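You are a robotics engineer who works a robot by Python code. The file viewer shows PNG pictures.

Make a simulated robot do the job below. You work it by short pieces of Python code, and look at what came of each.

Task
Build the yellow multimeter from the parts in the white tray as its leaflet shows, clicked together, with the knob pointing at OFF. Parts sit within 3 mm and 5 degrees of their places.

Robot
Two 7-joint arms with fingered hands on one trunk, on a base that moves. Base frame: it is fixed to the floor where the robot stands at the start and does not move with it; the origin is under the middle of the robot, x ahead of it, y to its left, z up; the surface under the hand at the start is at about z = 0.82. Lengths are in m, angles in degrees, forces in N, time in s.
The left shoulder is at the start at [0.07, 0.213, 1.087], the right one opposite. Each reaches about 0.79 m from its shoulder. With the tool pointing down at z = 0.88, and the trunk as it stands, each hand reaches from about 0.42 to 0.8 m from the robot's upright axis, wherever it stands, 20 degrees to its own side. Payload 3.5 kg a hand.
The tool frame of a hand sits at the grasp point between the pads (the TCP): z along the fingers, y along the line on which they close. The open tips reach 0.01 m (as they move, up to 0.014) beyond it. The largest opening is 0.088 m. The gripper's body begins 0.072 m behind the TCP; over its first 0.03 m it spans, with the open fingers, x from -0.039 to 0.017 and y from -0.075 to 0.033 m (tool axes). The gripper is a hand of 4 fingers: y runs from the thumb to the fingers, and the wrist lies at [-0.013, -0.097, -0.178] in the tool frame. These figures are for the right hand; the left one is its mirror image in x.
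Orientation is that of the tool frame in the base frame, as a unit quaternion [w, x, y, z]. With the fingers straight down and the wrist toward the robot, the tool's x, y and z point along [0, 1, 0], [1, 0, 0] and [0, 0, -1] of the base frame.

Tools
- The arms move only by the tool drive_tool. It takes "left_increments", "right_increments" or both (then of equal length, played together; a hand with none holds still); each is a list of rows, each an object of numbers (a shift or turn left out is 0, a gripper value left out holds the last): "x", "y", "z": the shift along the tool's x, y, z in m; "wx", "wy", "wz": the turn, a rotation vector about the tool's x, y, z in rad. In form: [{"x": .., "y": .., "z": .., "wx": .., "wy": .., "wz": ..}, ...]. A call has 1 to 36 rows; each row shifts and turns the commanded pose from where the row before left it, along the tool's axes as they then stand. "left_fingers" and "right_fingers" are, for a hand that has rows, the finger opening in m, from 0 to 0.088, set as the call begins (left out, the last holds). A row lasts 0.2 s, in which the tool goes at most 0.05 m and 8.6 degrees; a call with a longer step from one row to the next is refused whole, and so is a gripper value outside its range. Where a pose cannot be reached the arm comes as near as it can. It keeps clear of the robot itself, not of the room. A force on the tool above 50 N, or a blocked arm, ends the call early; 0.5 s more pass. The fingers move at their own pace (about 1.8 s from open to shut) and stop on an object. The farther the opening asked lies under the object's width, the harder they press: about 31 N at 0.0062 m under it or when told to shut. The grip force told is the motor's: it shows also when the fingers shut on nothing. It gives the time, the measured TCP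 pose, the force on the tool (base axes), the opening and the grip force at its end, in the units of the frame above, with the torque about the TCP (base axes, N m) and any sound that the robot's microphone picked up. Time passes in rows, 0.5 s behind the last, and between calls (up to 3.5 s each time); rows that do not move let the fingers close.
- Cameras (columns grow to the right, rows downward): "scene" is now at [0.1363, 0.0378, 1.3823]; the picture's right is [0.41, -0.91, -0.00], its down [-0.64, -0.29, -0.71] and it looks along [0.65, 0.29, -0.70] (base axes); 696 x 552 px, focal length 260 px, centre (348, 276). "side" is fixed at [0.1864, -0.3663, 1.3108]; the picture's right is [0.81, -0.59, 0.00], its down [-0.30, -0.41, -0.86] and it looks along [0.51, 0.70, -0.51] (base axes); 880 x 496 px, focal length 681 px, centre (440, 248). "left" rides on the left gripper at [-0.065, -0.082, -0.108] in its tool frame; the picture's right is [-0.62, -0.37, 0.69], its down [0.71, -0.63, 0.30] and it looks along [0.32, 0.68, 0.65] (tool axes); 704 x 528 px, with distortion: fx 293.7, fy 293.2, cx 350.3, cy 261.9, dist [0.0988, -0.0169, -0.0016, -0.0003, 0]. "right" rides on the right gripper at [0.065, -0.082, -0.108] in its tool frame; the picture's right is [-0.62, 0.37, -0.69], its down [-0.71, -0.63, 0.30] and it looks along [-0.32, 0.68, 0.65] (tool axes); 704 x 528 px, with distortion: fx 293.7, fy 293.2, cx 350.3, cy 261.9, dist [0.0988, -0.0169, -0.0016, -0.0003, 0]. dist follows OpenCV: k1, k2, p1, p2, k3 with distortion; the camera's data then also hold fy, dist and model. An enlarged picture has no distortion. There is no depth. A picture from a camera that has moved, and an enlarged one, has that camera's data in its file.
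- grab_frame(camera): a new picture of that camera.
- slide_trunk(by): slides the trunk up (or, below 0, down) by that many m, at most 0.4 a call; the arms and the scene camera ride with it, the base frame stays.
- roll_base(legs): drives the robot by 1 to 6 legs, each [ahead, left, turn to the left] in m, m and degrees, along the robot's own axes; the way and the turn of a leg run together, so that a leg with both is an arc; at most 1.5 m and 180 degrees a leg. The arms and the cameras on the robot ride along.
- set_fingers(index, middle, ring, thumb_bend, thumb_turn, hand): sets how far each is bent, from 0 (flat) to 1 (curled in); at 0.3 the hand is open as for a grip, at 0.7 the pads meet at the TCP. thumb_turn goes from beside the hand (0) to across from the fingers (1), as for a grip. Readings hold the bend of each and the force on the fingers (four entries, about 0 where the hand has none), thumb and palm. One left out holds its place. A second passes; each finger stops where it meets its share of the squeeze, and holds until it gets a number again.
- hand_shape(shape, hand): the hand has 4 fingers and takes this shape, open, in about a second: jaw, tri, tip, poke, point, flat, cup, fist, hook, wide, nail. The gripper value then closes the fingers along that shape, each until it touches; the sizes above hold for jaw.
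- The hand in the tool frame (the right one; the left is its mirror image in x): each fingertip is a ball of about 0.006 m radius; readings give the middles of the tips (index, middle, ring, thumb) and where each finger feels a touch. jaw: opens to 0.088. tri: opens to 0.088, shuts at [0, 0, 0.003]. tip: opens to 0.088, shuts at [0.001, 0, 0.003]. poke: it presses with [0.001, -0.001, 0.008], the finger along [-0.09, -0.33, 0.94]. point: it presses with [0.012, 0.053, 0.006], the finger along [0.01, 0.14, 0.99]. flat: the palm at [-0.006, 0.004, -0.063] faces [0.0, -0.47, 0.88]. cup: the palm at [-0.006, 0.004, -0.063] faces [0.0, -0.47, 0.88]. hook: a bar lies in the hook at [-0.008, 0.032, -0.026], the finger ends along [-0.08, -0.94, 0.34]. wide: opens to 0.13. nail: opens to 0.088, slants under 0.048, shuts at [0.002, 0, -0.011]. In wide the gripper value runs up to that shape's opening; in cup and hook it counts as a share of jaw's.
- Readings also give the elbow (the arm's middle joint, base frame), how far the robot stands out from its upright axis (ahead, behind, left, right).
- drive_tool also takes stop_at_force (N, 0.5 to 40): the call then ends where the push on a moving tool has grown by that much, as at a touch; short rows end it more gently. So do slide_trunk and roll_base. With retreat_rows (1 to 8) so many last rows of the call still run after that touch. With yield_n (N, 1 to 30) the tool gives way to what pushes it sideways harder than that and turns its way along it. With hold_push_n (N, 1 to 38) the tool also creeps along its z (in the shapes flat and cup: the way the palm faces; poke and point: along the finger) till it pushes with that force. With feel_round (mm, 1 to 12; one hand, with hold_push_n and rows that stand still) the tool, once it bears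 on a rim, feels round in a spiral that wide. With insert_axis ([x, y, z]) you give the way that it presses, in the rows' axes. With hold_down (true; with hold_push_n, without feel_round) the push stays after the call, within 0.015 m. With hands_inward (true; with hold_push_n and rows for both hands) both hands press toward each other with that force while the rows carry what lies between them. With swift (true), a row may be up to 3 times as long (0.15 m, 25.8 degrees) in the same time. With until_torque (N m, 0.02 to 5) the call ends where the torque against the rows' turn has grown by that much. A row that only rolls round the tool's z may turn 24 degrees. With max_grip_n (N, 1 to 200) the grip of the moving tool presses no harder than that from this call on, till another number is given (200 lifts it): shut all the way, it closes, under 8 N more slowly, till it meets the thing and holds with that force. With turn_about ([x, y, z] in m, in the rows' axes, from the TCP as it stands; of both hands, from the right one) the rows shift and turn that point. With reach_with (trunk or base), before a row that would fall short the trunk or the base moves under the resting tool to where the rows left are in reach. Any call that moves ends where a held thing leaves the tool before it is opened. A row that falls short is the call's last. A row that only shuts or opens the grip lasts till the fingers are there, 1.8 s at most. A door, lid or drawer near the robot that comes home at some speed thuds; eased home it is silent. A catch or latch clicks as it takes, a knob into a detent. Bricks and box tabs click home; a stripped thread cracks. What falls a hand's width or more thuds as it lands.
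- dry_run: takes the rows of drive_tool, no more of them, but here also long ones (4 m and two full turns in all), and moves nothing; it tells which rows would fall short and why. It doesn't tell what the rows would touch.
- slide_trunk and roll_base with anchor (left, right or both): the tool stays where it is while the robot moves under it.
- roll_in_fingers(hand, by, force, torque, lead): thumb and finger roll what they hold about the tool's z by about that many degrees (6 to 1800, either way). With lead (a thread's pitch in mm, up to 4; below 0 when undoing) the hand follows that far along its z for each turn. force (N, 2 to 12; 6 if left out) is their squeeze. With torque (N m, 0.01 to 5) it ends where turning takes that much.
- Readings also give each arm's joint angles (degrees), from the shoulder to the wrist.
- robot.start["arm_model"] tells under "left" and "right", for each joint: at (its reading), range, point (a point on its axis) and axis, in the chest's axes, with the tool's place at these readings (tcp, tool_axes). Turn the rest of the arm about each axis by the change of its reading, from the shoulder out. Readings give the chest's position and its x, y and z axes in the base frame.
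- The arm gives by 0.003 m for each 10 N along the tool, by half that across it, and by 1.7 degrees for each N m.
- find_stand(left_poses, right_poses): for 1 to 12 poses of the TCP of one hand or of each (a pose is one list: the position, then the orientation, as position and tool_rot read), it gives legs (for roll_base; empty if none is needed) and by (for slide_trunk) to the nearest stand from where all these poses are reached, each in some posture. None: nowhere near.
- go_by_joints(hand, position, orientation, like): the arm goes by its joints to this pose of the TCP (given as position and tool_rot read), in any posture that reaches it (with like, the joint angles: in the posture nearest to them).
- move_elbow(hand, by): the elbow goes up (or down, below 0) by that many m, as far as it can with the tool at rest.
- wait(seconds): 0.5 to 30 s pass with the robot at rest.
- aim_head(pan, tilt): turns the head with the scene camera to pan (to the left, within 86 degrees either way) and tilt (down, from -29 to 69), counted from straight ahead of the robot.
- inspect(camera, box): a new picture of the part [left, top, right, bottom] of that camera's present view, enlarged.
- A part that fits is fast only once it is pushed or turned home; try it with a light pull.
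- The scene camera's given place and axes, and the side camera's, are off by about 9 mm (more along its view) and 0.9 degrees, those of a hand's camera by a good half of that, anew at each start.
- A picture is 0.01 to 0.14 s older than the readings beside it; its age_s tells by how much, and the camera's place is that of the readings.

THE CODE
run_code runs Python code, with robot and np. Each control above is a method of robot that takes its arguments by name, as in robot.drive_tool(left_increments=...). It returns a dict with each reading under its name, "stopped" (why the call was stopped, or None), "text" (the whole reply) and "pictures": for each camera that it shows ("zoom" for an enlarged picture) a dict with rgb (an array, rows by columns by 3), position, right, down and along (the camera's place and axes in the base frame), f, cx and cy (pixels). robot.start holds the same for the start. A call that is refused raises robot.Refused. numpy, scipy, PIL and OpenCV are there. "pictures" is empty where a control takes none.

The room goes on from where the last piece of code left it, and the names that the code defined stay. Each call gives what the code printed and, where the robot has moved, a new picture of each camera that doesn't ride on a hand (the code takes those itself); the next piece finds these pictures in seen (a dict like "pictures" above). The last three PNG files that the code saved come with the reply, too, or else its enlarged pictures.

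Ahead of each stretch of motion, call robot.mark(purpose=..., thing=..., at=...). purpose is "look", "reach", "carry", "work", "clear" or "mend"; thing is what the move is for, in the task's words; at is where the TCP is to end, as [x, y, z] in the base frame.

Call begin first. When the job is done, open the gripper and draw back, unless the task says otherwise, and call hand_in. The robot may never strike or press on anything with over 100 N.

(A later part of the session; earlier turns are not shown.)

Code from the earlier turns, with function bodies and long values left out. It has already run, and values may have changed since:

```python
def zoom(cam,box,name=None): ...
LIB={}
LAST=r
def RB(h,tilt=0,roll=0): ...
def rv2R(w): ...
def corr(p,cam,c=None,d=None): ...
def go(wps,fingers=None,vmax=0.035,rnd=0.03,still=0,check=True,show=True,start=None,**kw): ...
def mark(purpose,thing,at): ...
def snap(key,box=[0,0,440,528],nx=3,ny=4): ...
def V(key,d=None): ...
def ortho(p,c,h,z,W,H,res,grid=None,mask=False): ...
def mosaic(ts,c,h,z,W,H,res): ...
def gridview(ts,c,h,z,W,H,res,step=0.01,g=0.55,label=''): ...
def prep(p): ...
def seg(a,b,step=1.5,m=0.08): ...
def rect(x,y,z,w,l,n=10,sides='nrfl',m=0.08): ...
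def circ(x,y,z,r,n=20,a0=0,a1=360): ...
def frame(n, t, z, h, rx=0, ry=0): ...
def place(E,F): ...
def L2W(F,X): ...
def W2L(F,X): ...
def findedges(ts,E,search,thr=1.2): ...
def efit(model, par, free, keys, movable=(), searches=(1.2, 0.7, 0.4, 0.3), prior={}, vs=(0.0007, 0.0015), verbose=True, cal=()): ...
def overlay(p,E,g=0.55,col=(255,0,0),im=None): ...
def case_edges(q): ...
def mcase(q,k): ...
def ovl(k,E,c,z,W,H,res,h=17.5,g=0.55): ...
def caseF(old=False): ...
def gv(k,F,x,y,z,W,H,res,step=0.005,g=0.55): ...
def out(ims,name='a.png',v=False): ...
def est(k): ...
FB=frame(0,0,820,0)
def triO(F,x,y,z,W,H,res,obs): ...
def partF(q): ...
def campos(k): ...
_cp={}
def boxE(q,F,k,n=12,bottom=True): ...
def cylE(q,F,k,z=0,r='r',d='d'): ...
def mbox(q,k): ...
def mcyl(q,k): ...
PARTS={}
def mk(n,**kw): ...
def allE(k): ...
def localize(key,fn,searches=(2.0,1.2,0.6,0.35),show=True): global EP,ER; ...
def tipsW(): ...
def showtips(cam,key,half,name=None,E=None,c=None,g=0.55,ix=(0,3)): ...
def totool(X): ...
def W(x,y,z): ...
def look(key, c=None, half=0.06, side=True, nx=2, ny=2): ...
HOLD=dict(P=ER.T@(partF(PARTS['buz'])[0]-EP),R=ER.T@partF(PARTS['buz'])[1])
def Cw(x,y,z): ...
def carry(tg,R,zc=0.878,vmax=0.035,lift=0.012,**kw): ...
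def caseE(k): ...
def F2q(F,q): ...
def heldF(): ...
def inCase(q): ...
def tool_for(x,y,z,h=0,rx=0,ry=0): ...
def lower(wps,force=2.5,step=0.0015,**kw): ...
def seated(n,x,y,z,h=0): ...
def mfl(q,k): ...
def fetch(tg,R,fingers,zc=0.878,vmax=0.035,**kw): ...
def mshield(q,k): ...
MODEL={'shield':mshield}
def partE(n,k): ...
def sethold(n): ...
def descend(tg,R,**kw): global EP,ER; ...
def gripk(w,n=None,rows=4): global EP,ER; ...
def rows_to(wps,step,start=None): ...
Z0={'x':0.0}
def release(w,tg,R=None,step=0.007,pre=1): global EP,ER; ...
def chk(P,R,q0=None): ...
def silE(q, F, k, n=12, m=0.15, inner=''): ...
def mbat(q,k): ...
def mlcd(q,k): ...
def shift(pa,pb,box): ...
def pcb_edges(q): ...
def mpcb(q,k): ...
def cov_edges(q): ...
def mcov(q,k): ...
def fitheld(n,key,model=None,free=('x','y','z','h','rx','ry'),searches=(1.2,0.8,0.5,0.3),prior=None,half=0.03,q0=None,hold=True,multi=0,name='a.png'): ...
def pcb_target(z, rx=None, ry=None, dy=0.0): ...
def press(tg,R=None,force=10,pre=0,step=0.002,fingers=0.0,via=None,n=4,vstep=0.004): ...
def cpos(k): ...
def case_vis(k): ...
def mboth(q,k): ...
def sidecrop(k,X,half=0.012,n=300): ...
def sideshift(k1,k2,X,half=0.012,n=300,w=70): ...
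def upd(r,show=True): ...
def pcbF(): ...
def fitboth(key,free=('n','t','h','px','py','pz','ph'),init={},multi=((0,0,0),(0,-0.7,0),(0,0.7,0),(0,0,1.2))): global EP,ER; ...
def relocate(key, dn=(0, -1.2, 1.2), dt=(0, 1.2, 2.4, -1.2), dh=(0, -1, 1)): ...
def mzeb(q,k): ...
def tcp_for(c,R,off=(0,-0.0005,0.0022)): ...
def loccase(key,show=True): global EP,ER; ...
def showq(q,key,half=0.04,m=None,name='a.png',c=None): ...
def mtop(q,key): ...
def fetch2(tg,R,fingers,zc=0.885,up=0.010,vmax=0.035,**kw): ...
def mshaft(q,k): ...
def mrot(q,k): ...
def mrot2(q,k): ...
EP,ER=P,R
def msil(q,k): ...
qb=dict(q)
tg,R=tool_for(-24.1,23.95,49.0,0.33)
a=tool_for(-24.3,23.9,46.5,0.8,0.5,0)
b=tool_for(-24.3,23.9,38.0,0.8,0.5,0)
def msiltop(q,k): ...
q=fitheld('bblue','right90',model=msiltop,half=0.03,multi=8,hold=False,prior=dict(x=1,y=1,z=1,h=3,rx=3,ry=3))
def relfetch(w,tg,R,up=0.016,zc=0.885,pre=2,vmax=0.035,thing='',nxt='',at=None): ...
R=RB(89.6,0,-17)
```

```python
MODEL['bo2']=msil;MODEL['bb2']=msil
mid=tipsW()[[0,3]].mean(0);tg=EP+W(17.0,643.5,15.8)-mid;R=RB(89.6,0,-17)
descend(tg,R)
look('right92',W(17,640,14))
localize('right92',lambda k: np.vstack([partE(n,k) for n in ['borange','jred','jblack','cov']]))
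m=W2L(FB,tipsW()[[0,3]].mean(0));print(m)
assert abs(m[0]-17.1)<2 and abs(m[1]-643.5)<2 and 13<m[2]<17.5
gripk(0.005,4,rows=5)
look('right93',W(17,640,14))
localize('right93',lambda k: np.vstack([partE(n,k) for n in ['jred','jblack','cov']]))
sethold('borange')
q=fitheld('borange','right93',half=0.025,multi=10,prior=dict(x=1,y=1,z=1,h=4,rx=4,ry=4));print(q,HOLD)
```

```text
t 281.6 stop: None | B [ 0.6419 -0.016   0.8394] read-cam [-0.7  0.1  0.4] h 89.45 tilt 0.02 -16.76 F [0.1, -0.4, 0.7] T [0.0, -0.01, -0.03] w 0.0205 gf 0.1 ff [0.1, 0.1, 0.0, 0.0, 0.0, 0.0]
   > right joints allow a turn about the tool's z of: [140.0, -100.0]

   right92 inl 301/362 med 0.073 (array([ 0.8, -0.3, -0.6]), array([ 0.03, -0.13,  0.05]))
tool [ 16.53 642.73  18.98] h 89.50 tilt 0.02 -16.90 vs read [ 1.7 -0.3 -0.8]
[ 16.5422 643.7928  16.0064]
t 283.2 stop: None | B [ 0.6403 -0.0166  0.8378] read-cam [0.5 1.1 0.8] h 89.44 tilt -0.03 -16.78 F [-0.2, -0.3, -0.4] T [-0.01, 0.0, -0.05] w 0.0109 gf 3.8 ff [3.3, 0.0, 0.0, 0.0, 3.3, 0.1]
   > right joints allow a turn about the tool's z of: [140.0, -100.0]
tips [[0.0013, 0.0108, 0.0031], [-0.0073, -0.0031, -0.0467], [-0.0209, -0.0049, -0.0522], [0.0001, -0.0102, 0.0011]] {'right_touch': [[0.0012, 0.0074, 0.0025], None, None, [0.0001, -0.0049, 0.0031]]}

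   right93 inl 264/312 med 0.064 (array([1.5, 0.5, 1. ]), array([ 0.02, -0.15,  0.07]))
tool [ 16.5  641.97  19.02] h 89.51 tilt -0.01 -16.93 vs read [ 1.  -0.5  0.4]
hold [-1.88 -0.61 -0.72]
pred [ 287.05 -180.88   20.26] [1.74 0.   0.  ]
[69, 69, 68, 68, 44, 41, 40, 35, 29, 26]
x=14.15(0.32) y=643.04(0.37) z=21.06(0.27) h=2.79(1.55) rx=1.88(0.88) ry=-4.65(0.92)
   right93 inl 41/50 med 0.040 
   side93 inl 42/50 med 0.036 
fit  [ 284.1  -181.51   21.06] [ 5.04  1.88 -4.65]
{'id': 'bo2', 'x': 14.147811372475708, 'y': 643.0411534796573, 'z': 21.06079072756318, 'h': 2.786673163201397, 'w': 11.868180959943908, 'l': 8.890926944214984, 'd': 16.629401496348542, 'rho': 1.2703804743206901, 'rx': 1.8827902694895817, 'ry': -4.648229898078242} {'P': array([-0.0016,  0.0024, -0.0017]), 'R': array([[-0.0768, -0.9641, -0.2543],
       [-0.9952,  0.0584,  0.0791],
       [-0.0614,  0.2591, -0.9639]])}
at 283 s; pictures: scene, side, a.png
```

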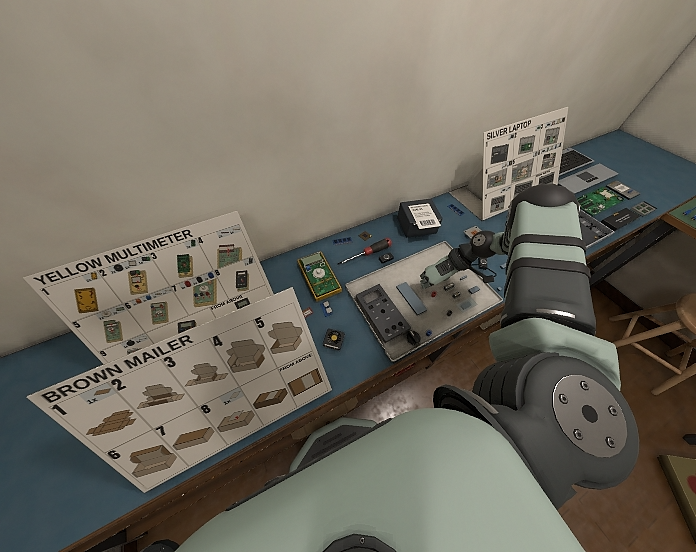

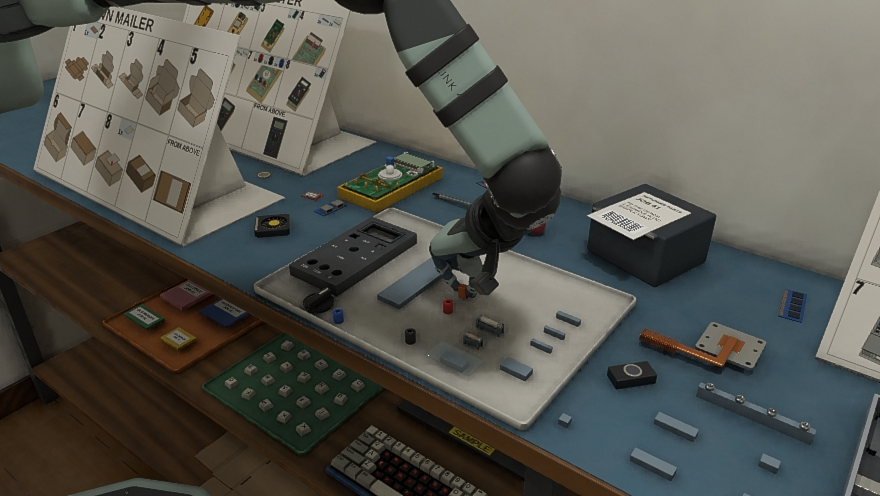

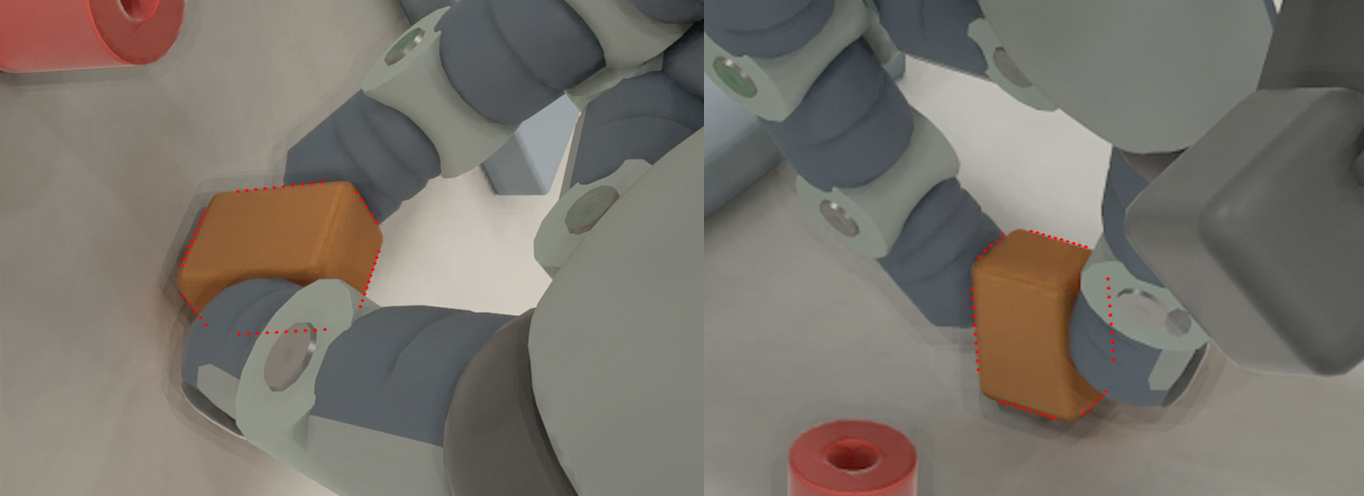

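```python
tg,R=tool_for(23.9,24.2,49.0,0.33)
mark("carry","orange button",tool_for(23.9,24.2,39.6,0.33)[0])
carry(tg,R,zc=0.888)
look('right94',Cw(24,24,32))
loccase('right94')
H0=dict(HOLD)
q=fitheld('borange','right94',half=0.03,multi=8,prior=dict(x=1,y=1,z=1,h=3,rx=3,ry=3));print(HOLD['P'],H0['P'])
```

```text
t 287.0 stop: None | B [0.8564 0.2357 0.8652] read-cam [0.5 0.1 1.9] h 84.87 tilt -4.37 -14.49 F [-0.5, 0.3, -0.6] T [-0.01, 0.0, 0.02] w 0.0098 gf 3.6 ff [3.5, 0.1, 0.0, 0.1, 3.5, 0.0]
   > right joints allow a turn about the tool's z of: [180.0, -30.0]
score 241 tool in case [25.93 22.46 45.59] vs read [-0.4  0.4 -1.5]
pred [23.78 23.71 47.76] [ 0.37 -0.19 -0.23]
[58, 58, 58, 58, 58, 57, 57, 57]
x=-238.97(0.29) y=858.25(0.33) z=47.70(0.20) h=-7.11(1.38) rx=-0.92(0.90) ry=-2.91(1.17)
   right94 inl 39/50 med 0.034 
   side94 inl 33/50 med 0.102 
fit  [22.98 23.92 47.7 ] [-4.95 -0.92 -2.91]
[-0.0017  0.0032 -0.0015] [-0.0016  0.0024 -0.0017]
at 287 s; pictures: scene, side, a.png
```

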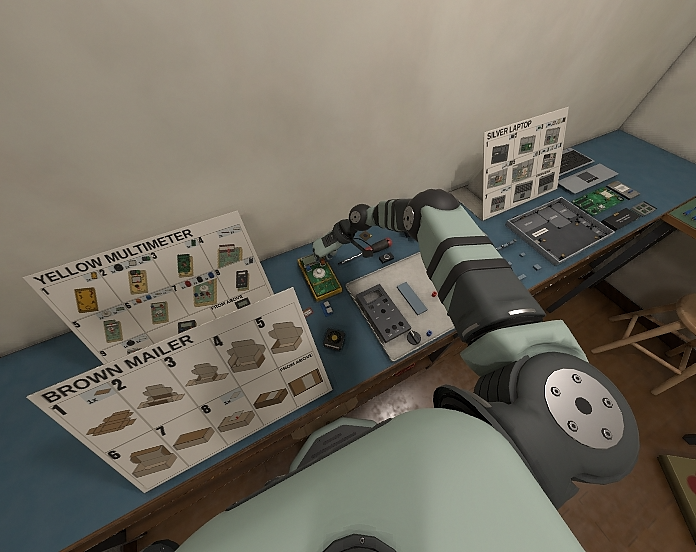

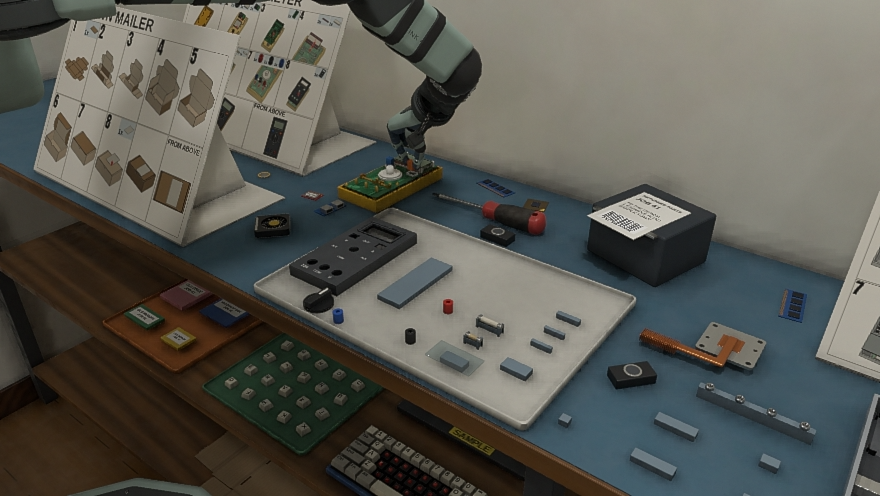

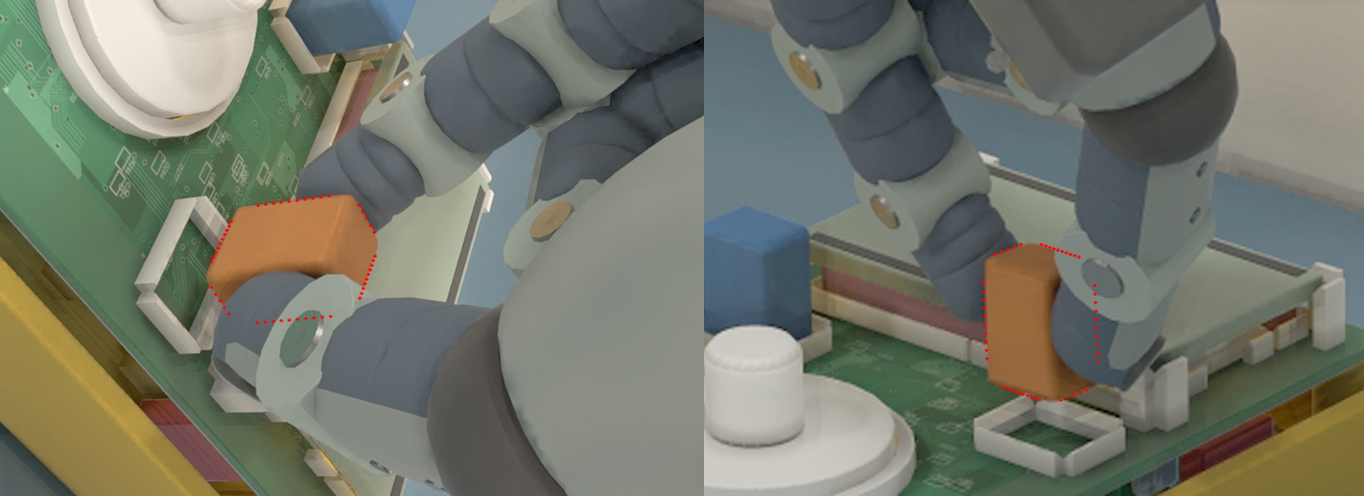

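```python
def msilI(q,k): F=partF(q);return place(silE(q,F,k,10,inner='xyz'),F)
print('blue');qb=seated('bblue',-24.1,23.95,39.5,0.33);qb['id']='bb3'
qb=efit(lambda q,k:(lambda E:E[(E[:,2]>0.820+0.0275)])(msilI(q,k)),qb,['x','y','z','h'],['right94','side94'],searches=(0.8,0.5,0.3));print(*inCase(qb))
q1=dict(q)
for h0 in (-7,-2,2):
    q2=dict(q1);q2['h']=h0;q2['id']='bo3'
    q2=efit(msilI,q2,['x','y','z','h','rx','ry'],['right94','side94'],searches=(0.8,0.5,0.3),verbose=False);print(*inCase(q2))
showq(q2,'right94',0.017,m=msilI,c=partF(q2)[0]-[0,0,0.009])
```

```text
blue
x=-286.09(0.24) y=860.07(0.21) z=39.45(0.17) h=-3.35(0.54)
   right94 inl 53/54 med 0.031 
   side94 inl 50/54 med 0.093 
[-24.18  23.95  39.45] [-1.17  0.    0.  ]
[23.53 23.44 47.93] [-2.5   0.3  -1.12]
[23.54 23.44 47.93] [-2.57  0.29 -1.11]
[23.49 23.47 47.91] [-2.46  0.28 -1.15]
at 287 s; pictures: a.png
```

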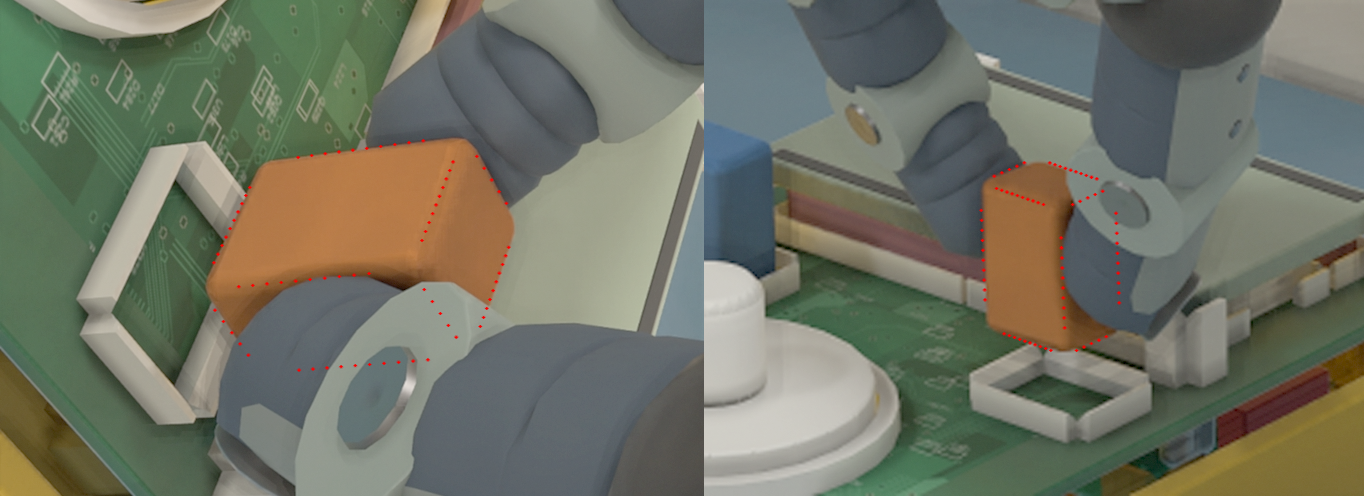

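```python
F=partF(q2);HOLD.update(P=ER.T@(F[0]-EP),R=ER.T@F[1])
a=tool_for(23.85,24.15,45.3,-0.5);b=tool_for(23.85,24.15,38.0,-0.5)
r=lower([a,b],force=2.0,step=0.0015)
look('right95',Cw(24,24,32))
loccase('right95')
def msilIt(q,k):
    E=msilI(q,k);F=partF(q);z=(E[:,:3]-F[0])@F[1][:,2];return E[z>-0.012]
q=fitheld('borange','right95',model=msilIt,half=0.03,multi=8,hold=False,prior=dict(x=1,y=1,z=1,h=3,rx=3,ry=3))
```

```text
t 289.4 stop: stopped in row 9 (right hand): the force on the tool changed by as much as was asked; the commanded pose now lies on the row's line, as far along as the tool got | B [0.8579 0.2348 0.8579] read-cam [-1.1  1.3  0.2] h 86.60 tilt -5.53 -14.58 F [-0.4, 1.4, -1.5] T [0.02, 0.0, 0.01] w 0.0094 gf 4.3 ff [3.9, 0.0, 0.0, 0.1, 3.0, 0.0]
   > right joints allow a turn about the tool's z of: [180.0, -30.0]
   > heard: snap
   > stopped in row 9 (right hand): the force on the tool changed by as much as was asked; the commanded pose now lies on the row's line, as far along as the tool got
score 253 tool in case [25.45 23.5  37.49] vs read [ 0.4  0.3 -0.6]
pred [23.04 24.44 39.85] [-0.69  0.27 -0.02]
[52, 52, 52, 52, 51, 50, 46, 45]
x=-238.11(0.31) y=859.04(0.34) z=39.51(0.26) h=-1.11(0.64) rx=-3.10(0.59) ry=-0.36(0.73)
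   right95 inl 41/54 med 0.061 
   side95 inl 31/54 med 0.179 
fit  [23.81 24.75 39.51] [ 1.06 -3.1  -0.36]
at 289 s; pictures: scene, side, a.png
```

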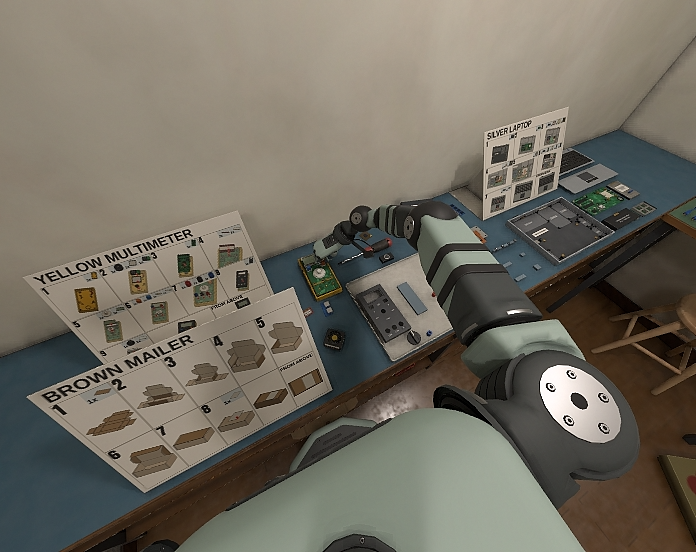

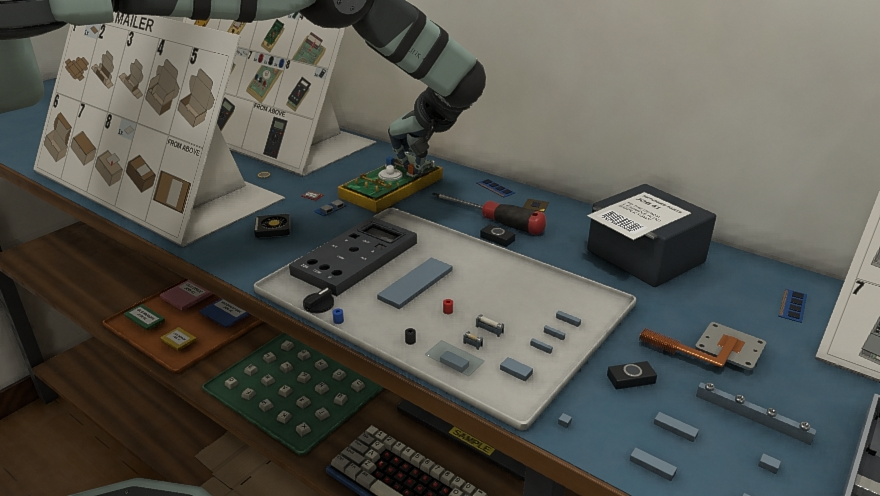

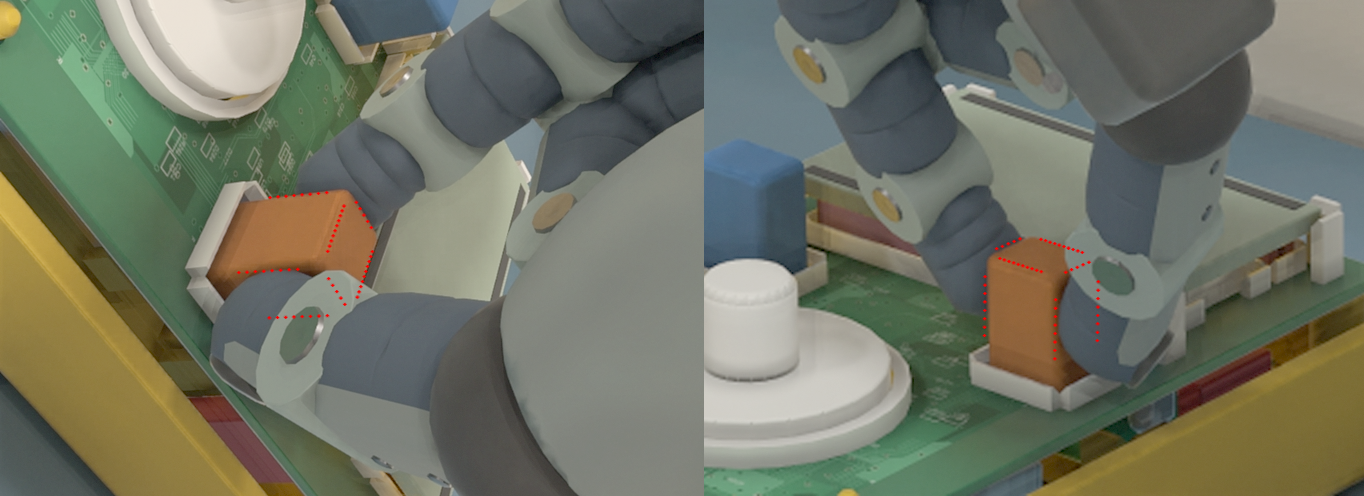

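```python
a=gv('right79',pcbF(),0,-37,5.5,1200,340,0.00006);b=gv('right77',pcbF(),0,-37,0,1200,340,0.00006);c=gv('side79',pcbF(),0,-37,5.5,1200,340,0.00006)
out([a,b,c],'a.png',v=True)
```

```text
at 289 s; pictures: a.png
```

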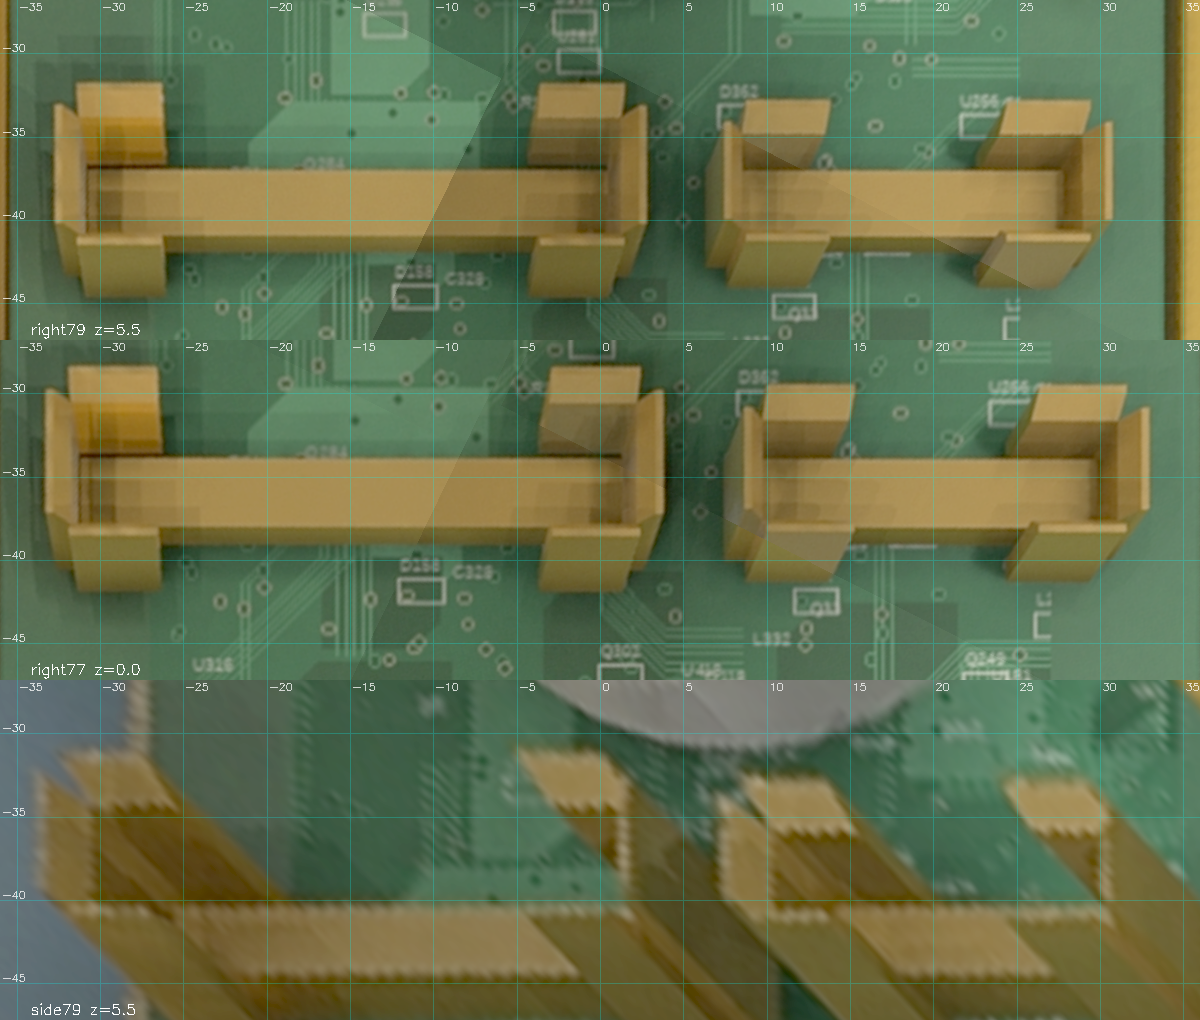

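```python
LIB['side96']=[zoom('side',[440,300,530,351])]
def mfuse(q,k):
    F=partF(q)
    if k not in _cp: _cp[k]=V(k)[0]['position']
    c=W2L(F,_cp[k]);a=np.arctan2(c[2],c[1]);L=q['L']/2;r=q['rf'];E=[]
    for s in (-1,1):
        b=a+s*np.arccos(r/np.hypot(c[1],c[2]))
        for x in list(np.linspace(-L+0.8,-L+q['cap']-0.6,4))+list(np.linspace(L-q['cap']+0.6,L-0.8,4)): E.append([x,r*np.cos(b),r*np.sin(b),1,0,0])
        for x in np.linspace(-L+q['cap']+1,L-q['cap']-1,8): E.append([x,q['rt']*np.cos(b),q['rt']*np.sin(b),1,0,0])
    for s in (-1,1):
        facing=s*c[0]>L
        bs=a+np.pi+np.linspace(-1.2,1.2,7) if facing else a+np.linspace(-1.2,1.2,7)
        for b in bs: E.append([s*L,(r-0.15)*np.cos(b),(r-0.15)*np.sin(b),0,-np.sin(b),np.cos(b)])
        for b in a+np.linspace(-1.0,1.0,6): E.append([s*(L-q['cap']),r*np.cos(b),r*np.sin(b),0,-np.sin(b),np.cos(b)])
    return place(np.array(E),F)
ims=[]
for n,q in dict(flong=dict(x=77.2,y=606.7,z=15.2,L=32,rf=3.15,rt=3.0,cap=6),fshort=dict(x=77.0,y=572.6,z=15.2,L=20,rf=2.5,rt=2.4,cap=5)).items():
    q.update(id=n,h=-0.4,rx=0,ry=0);MODEL[n]=mfuse
    q=efit(mfuse,q,['x','y','z','L','rf','rt','cap'],['side96','right67','right80','right91'],searches=(1.2,0.8,0.5,0.3));PARTS[n]=q
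p=corr(LIB['side96'][0],'side96');im=overlay(p,np.vstack([mfuse(PARTS[n],'side96') for n in ('flong','fshort')]))
a=gv('right67',FB,77,590,15.2,500,496,0.00014)
out([im,a],'a.png')
```

```text
x=76.90(0.02) y=607.25(0.03) z=14.68(0.05) L=31.96(0.08) rf=3.25(0.03) rt=3.19(0.02) cap=4.99(0.05)
   side96 inl 49/58 med 0.050 
   right67 inl 57/58 med 0.040 
   right80 inl 54/58 med 0.047 
   right91 inl 57/58 med 0.039 
x=76.66(0.03) y=573.04(0.04) z=14.27(0.08) L=19.97(0.08) rf=2.63(0.03) rt=2.60(0.03) cap=4.96(0.05)
   side96 inl 55/58 med 0.048 
   right67 inl 0/58  
   right80 inl 55/58 med 0.066 
   right91 inl 58/58 med 0.035
at 289 s; pictures: a.png
```

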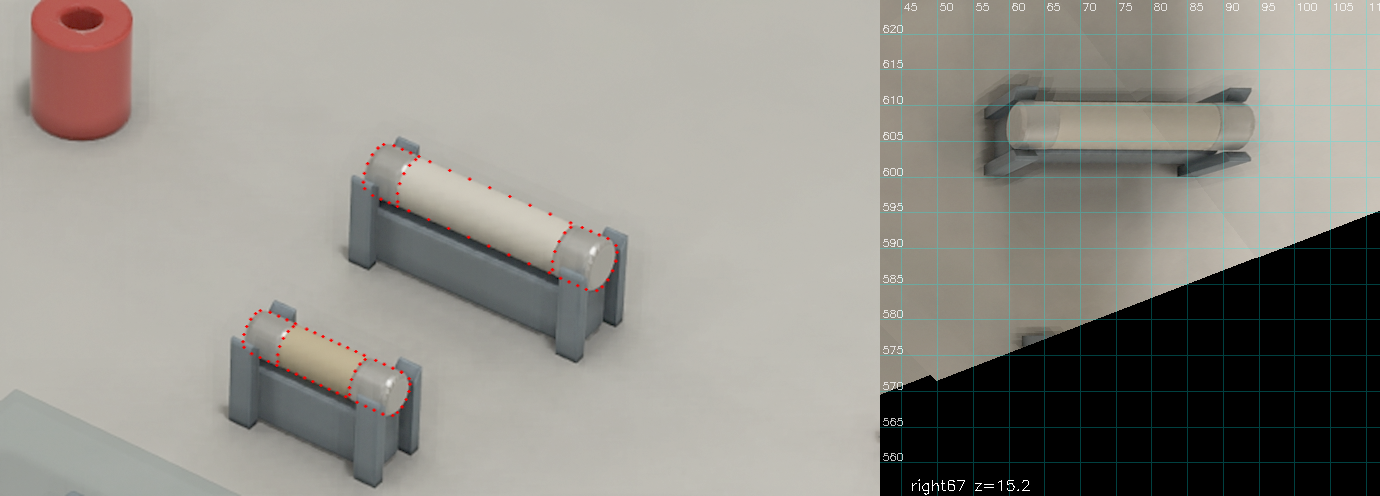

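```python
R=RB(-5.0)
relfetch(0.021,W(76.9,607.6,33),R,thing="orange button",nxt="long fuse",at=W(76.9,607.6,17.6))
look('right97',W(77,600,14))
localize('right97',lambda k: np.vstack([partE(n,k) for n in ['flong','fshort','jred','jblack']]))
print([W2L(FB,t).round(1) for t in tipsW()])
showq(PARTS['flong'],'right97',0.03)
```

```text
t 292.0 stop: None | B [0.8571 0.2358 0.8748] read-cam [ 0.7 -0.3 -0.9] h 86.57 tilt -5.52 -14.53 F [0.4, 0.1, 1.1] T [-0.04, -0.02, -0.01] w 0.0203 gf 0.1 ff [0.0, 0.0, 0.1, 0.1, 0.1, 0.0]
   > right joints allow a turn about the tool's z of: [180.0, -30.0]
t 296.5 stop: None | B [ 0.6086 -0.076   0.8541] read-cam [-1.2  0.2 -1.1] h -4.71 tilt 0.17 -0.12 F [-0.5, 0.0, 0.2] T [0.01, 0.01, -0.01] w 0.0203 gf 0.1 ff [0.0, 0.0, 0.1, 0.1, 0.1, 0.0]
   > right joints allow a turn about the tool's z of: [270.0, -170.0]

   right97 inl 190/228 med 0.094 (array([ 0.4, -0.3, -0.6]), array([-0.1 , -0.09,  0.08]))
tool [ 76.48 609.1   33.67] h -4.63 tilt 0.11 -0.23 vs read [ 1.8 -0.6  0.7]
[array([ 77.8, 625.9,  29.9]), array([ 83.8, 604.5,  74.1]), array([ 96.7, 600.8,  79.9]), array([ 75.5, 592.6,  30.9])]
at 297 s; pictures: scene, side, a.png
```

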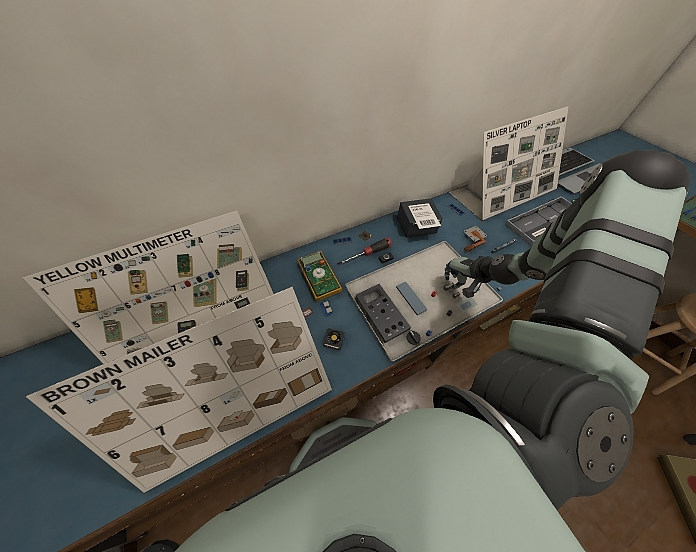

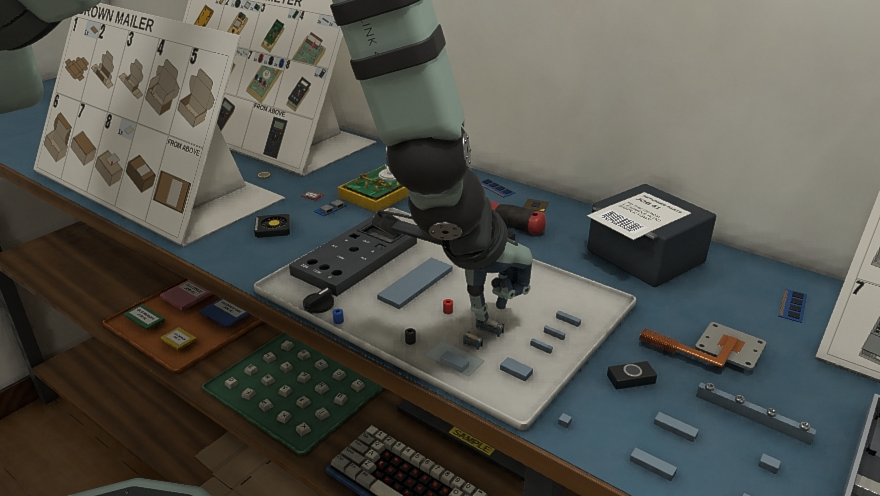

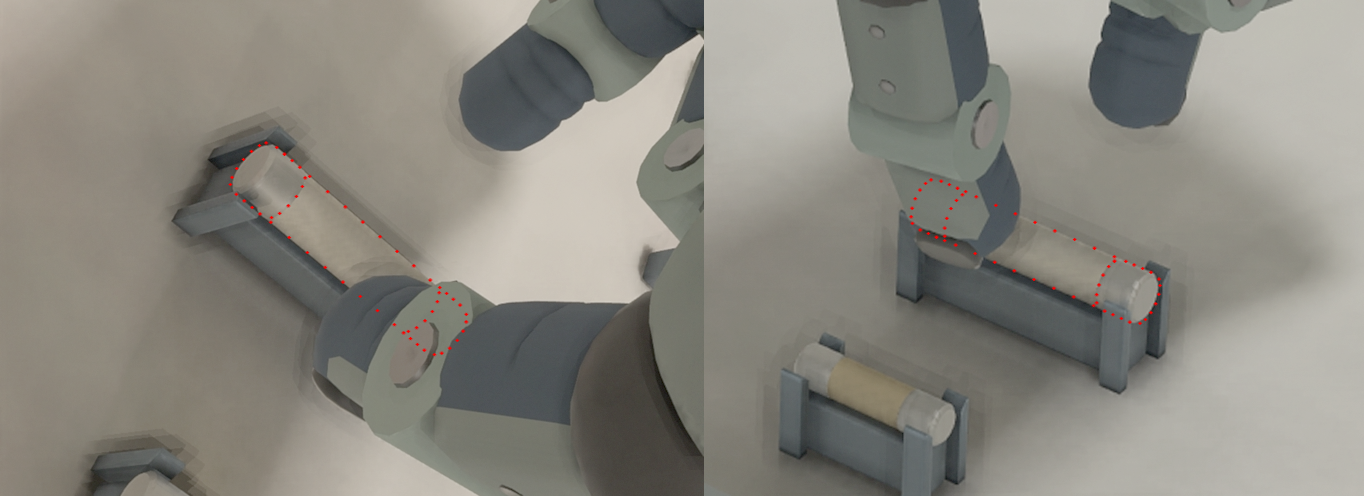

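```python
descend(W(77.3,607.5,17.6),RB(-5.0),fingers=0.014)
look('right98',W(77,600,14))
localize('right98',lambda k: np.vstack([partE(n,k) for n in ['flong','fshort','jred','jblack']]))
print([W2L(FB,t).round(1) for t in tipsW()])
showq(PARTS['flong'],'right98',0.025)
```

```text
t 297.8 stop: None | B [ 0.608  -0.0782  0.8359] read-cam [-0.7 -0.6  1.1] h -5.17 tilt 0.13 0.36 F [0.1, 0.8, -0.8] T [-0.03, -0.03, 0.0] w 0.012 gf 0.0 ff [0.0, 0.0, 0.0, 0.1, 0.1, 0.1]
   > right joints allow a turn about the tool's z of: [280.0, -180.0]

   right98 inl 193/228 med 0.090 (array([-0.5,  0.4,  0.3]), array([-0.  , -0.05,  0.07]))
tool [ 77.59 607.83  16.28] h -5.10 tilt 0.08 0.35 vs read [ 0.3  1.2 -0.7]
[array([ 79.2, 619.2,  12.9]), array([ 85.5, 603. ,  55.8]), array([ 98.2, 599.3,  62.3]), array([ 76.4, 594.4,  13.5])]
at 298 s; pictures: scene, side, a.png
```

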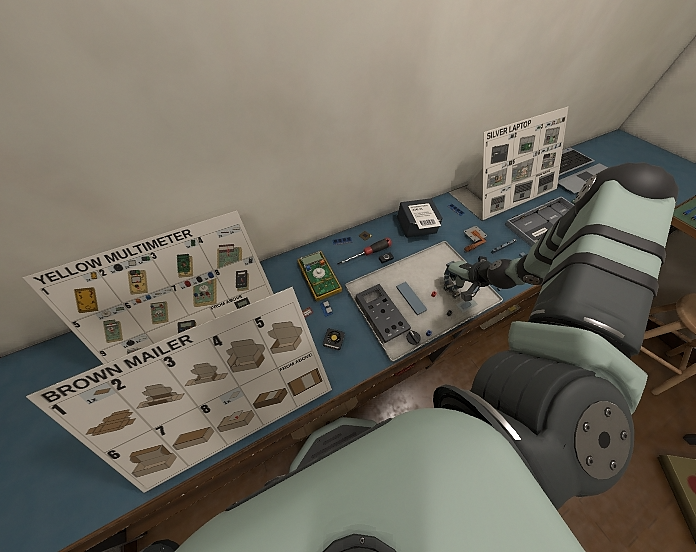

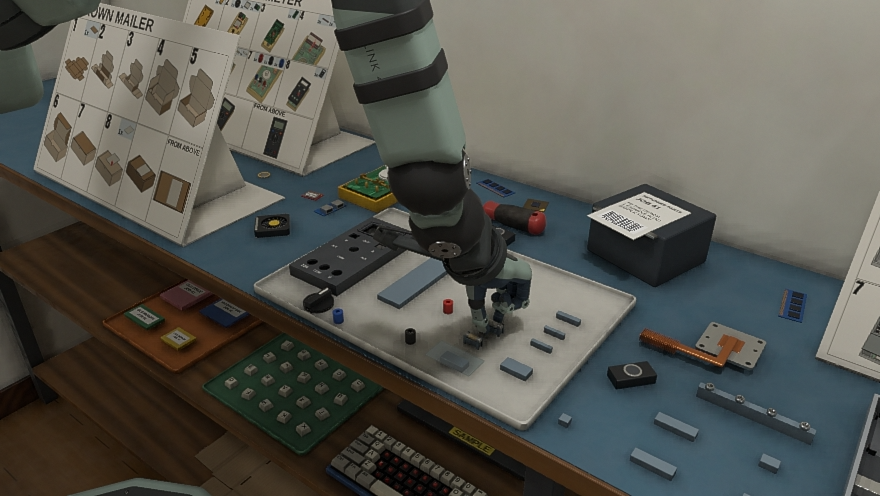

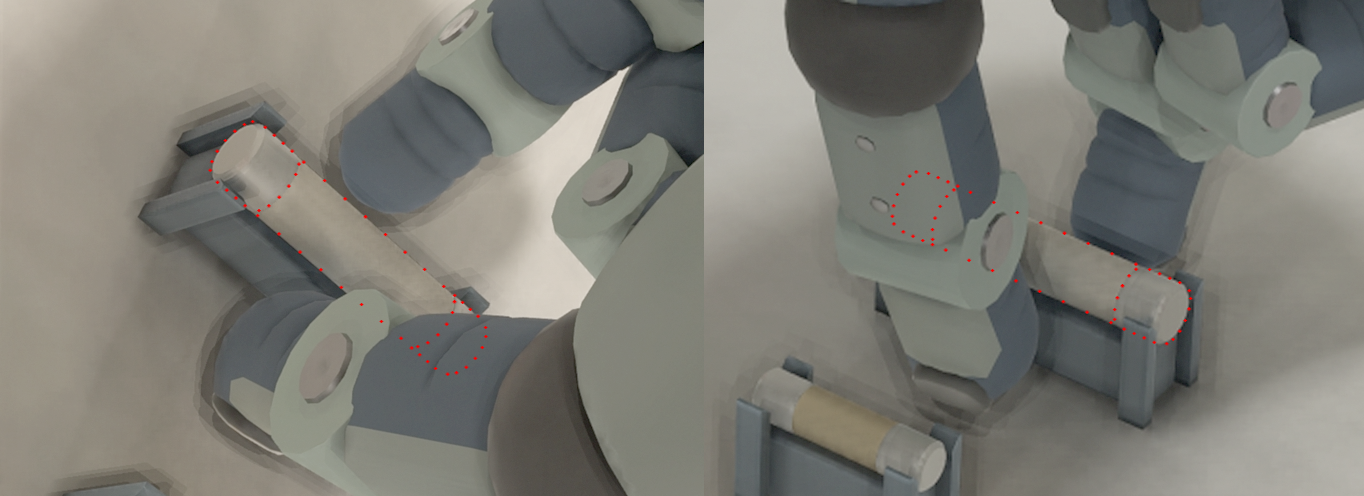

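```python
r=upd(robot.drive_tool(right_increments=[{'z':-0.0014}]+[Z0]*5,right_fingers=0.002,max_grip_n=3.5));print(r['right_fingertips'],r['right_touch'])
look('right99',W(77,600,14))
localize('right99',lambda k: np.vstack([partE(n,k) for n in ['fshort','jred','jblack','k2']]))
sethold('flong')
q=fitheld('flong','right99',free=('x','y','z','h','ry'),half=0.025,multi=10,prior=dict(x=1,y=1,z=1,h=3,ry=3));print(q,HOLD)
F=partF(q);print('tips in part',[W2L(F,t).round(1) for t in tipsW()])
```

```text
t 299.2 stop: None | B [ 0.6078 -0.0781  0.8382] read-cam [-0.9 -0.8  0.3] h -5.10 tilt 0.12 0.42 F [-1.9, 0.5, 0.6] T [0.03, 0.01, -0.01] w 0.0046 gf 3.4 ff [2.6, 0.0, 0.0, 0.0, 3.2, 0.1]
   > right joints allow a turn about the tool's z of: [280.0, -180.0]
[[0.001, 0.0071, 0.0035], [-0.008, -0.003, -0.0434], [-0.021, -0.0059, -0.0495], [0.0008, -0.0076, 0.0026]] [[0.0017, 0.0033, 0.0019], None, None, [0.001, -0.0041, 0.0019]]

   right99 inl 191/242 med 0.089 (array([-0.5,  0.4, -0.1]), array([-0.11, -0.07, -0.04]))
tool [ 77.87 607.49  18.26] h -5.14 tilt 0.07 0.30 vs read [ 0.5  0.9 -0.2]
hold [ 0.93 -0.32  3.59]
pred [ 348.17 -214.88   14.68] [1.78 0.   0.  ]
[50, 39, 36, 36, 35, 33, 32, 30, 25, 25]
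x=76.57(0.09) y=607.77(0.09) z=16.49(0.11) h=1.27(0.50) ry=-5.90(0.59)
   right99 inl 32/58 med 0.049 
   side99 inl 30/58 med 0.065 
fit  [ 347.82 -214.38   16.49] [ 3.45  0.   -5.9 ]
{'x': 76.56556136109195, 'y': 607.7658560799324, 'z': 16.48965755096846, 'L': 31.96165457526261, 'rf': 3.2464145127631094, 'rt': 3.1932586663255793, 'cap': 4.986579179077709, 'id': 'flong', 'h': 1.273911348733131, 'rx': np.float64(0.0), 'ry': -5.897866293720086} {'P': array([0.0013, 0.0002, 0.0018]), 'R': array([[-0.9879,  0.1118,  0.1073],
       [ 0.111 ,  0.9937, -0.0128],
       [-0.1081, -0.0007, -0.9941]])}
tips in part [array([ 0.9,  6.9, -1.8]), array([13.7, -4.2, 44. ]), array([26.9, -8.5, 48.7]), array([-0.4, -7.8, -0.8])]
at 299 s; pictures: scene, side, a.png
```

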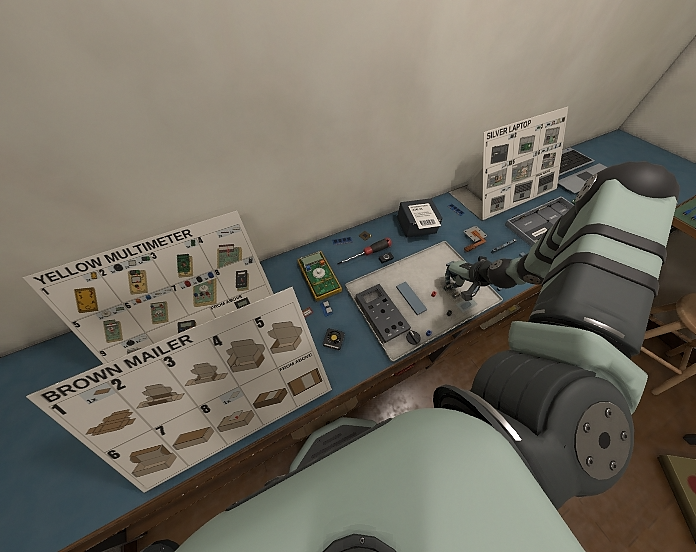

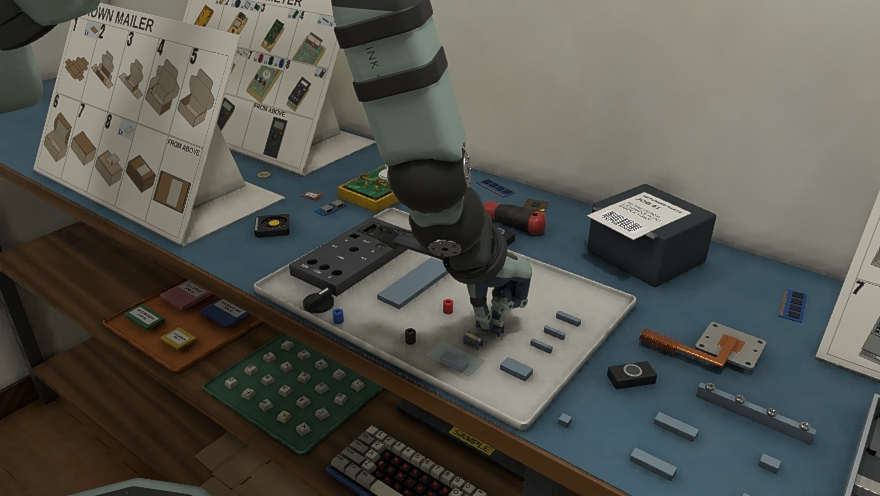

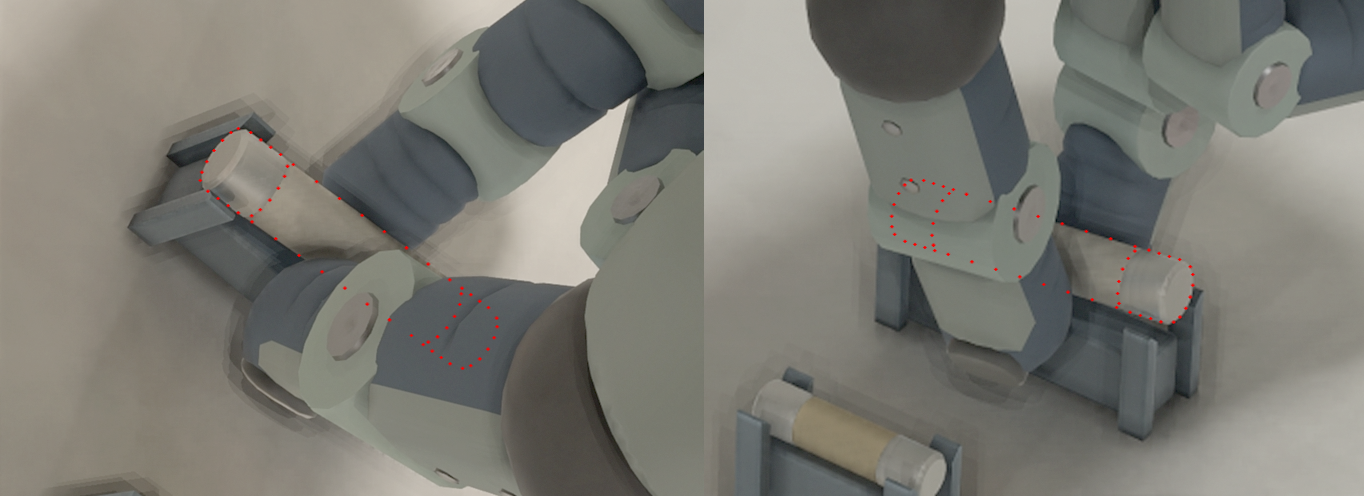

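```python
mark("carry","long fuse",Cw(-15,-37,32))
go([(EP+[0,0,0.010],ER)],vmax=0.004,check=False,still=1)
look('right100',W(77,600,20))
localize('right100',lambda k: np.vstack([partE(n,k) for n in ['fshort','jred','jblack','k2']]))
print(LAST['right_fingertips'],LAST['right_touch'])
q=fitheld('flong','right100',free=('x','y','z','h','ry'),half=0.025,multi=12,prior=dict(x=1,y=1,z=1,h=4,ry=4));print(HOLD)
F=partF(q);print('tips in part',[W2L(F,t).round(1) for t in tipsW()])
```

```text
t 300.5 stop: None | B [ 0.6079 -0.0789  0.8484] read-cam [-1.7  1.   0.5] h -5.05 tilt 0.18 0.44 F [-0.4, 1.0, 0.4] T [0.0, 0.0, 0.01] w 0.0046 gf 3.4 ff [2.7, 0.0, 0.0, 0.0, 2.7, 0.0]
   > right joints allow a turn about the tool's z of: [270.0, -170.0]

   right100 inl 186/242 med 0.108 (array([-0.3,  1.7, -0.2]), array([-0.11, -0.07, -0.1 ]))
tool [ 77.51 608.04  28.39] h -5.15 tilt 0.14 0.32 vs read [ 1.4  0.3 -0.5]
[[0.001, 0.0071, 0.0035], [-0.0082, -0.0033, -0.0452], [-0.0215, -0.005, -0.0507], [0.0008, -0.0076, 0.0026]] [[0.0013, 0.0031, 0.0021], None, None, [0.0004, -0.0037, 0.0018]]
pred [ 347.43 -213.84   26.62] [ 3.44 -0.06 -5.87]
[53, 52, 52, 52, 51, 49, 49, 39, 39, 39, 39, 35]
x=76.10(0.07) y=608.78(0.08) z=26.51(0.10) h=-0.09(0.46) ry=-4.33(0.53)
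   right100 inl 35/58 med 0.042 
   side100 inl 31/58 med 0.082 
fit  [ 347.31 -213.38   26.51] [ 2.09 -0.06 -4.33]
{'P': array([0.0015, 0.0006, 0.0019]), 'R': array([[-0.9928,  0.0882,  0.0809],
       [ 0.0878,  0.9961, -0.008 ],
       [-0.0813, -0.0008, -0.9967]])}
tips in part [array([ 0.9,  6.4, -1.7]), array([13.1, -4.7, 46.2]), array([26.6, -7.6, 50.6]), array([-0.1, -8.2, -0.7])]
at 301 s; pictures: scene, side, a.png
```

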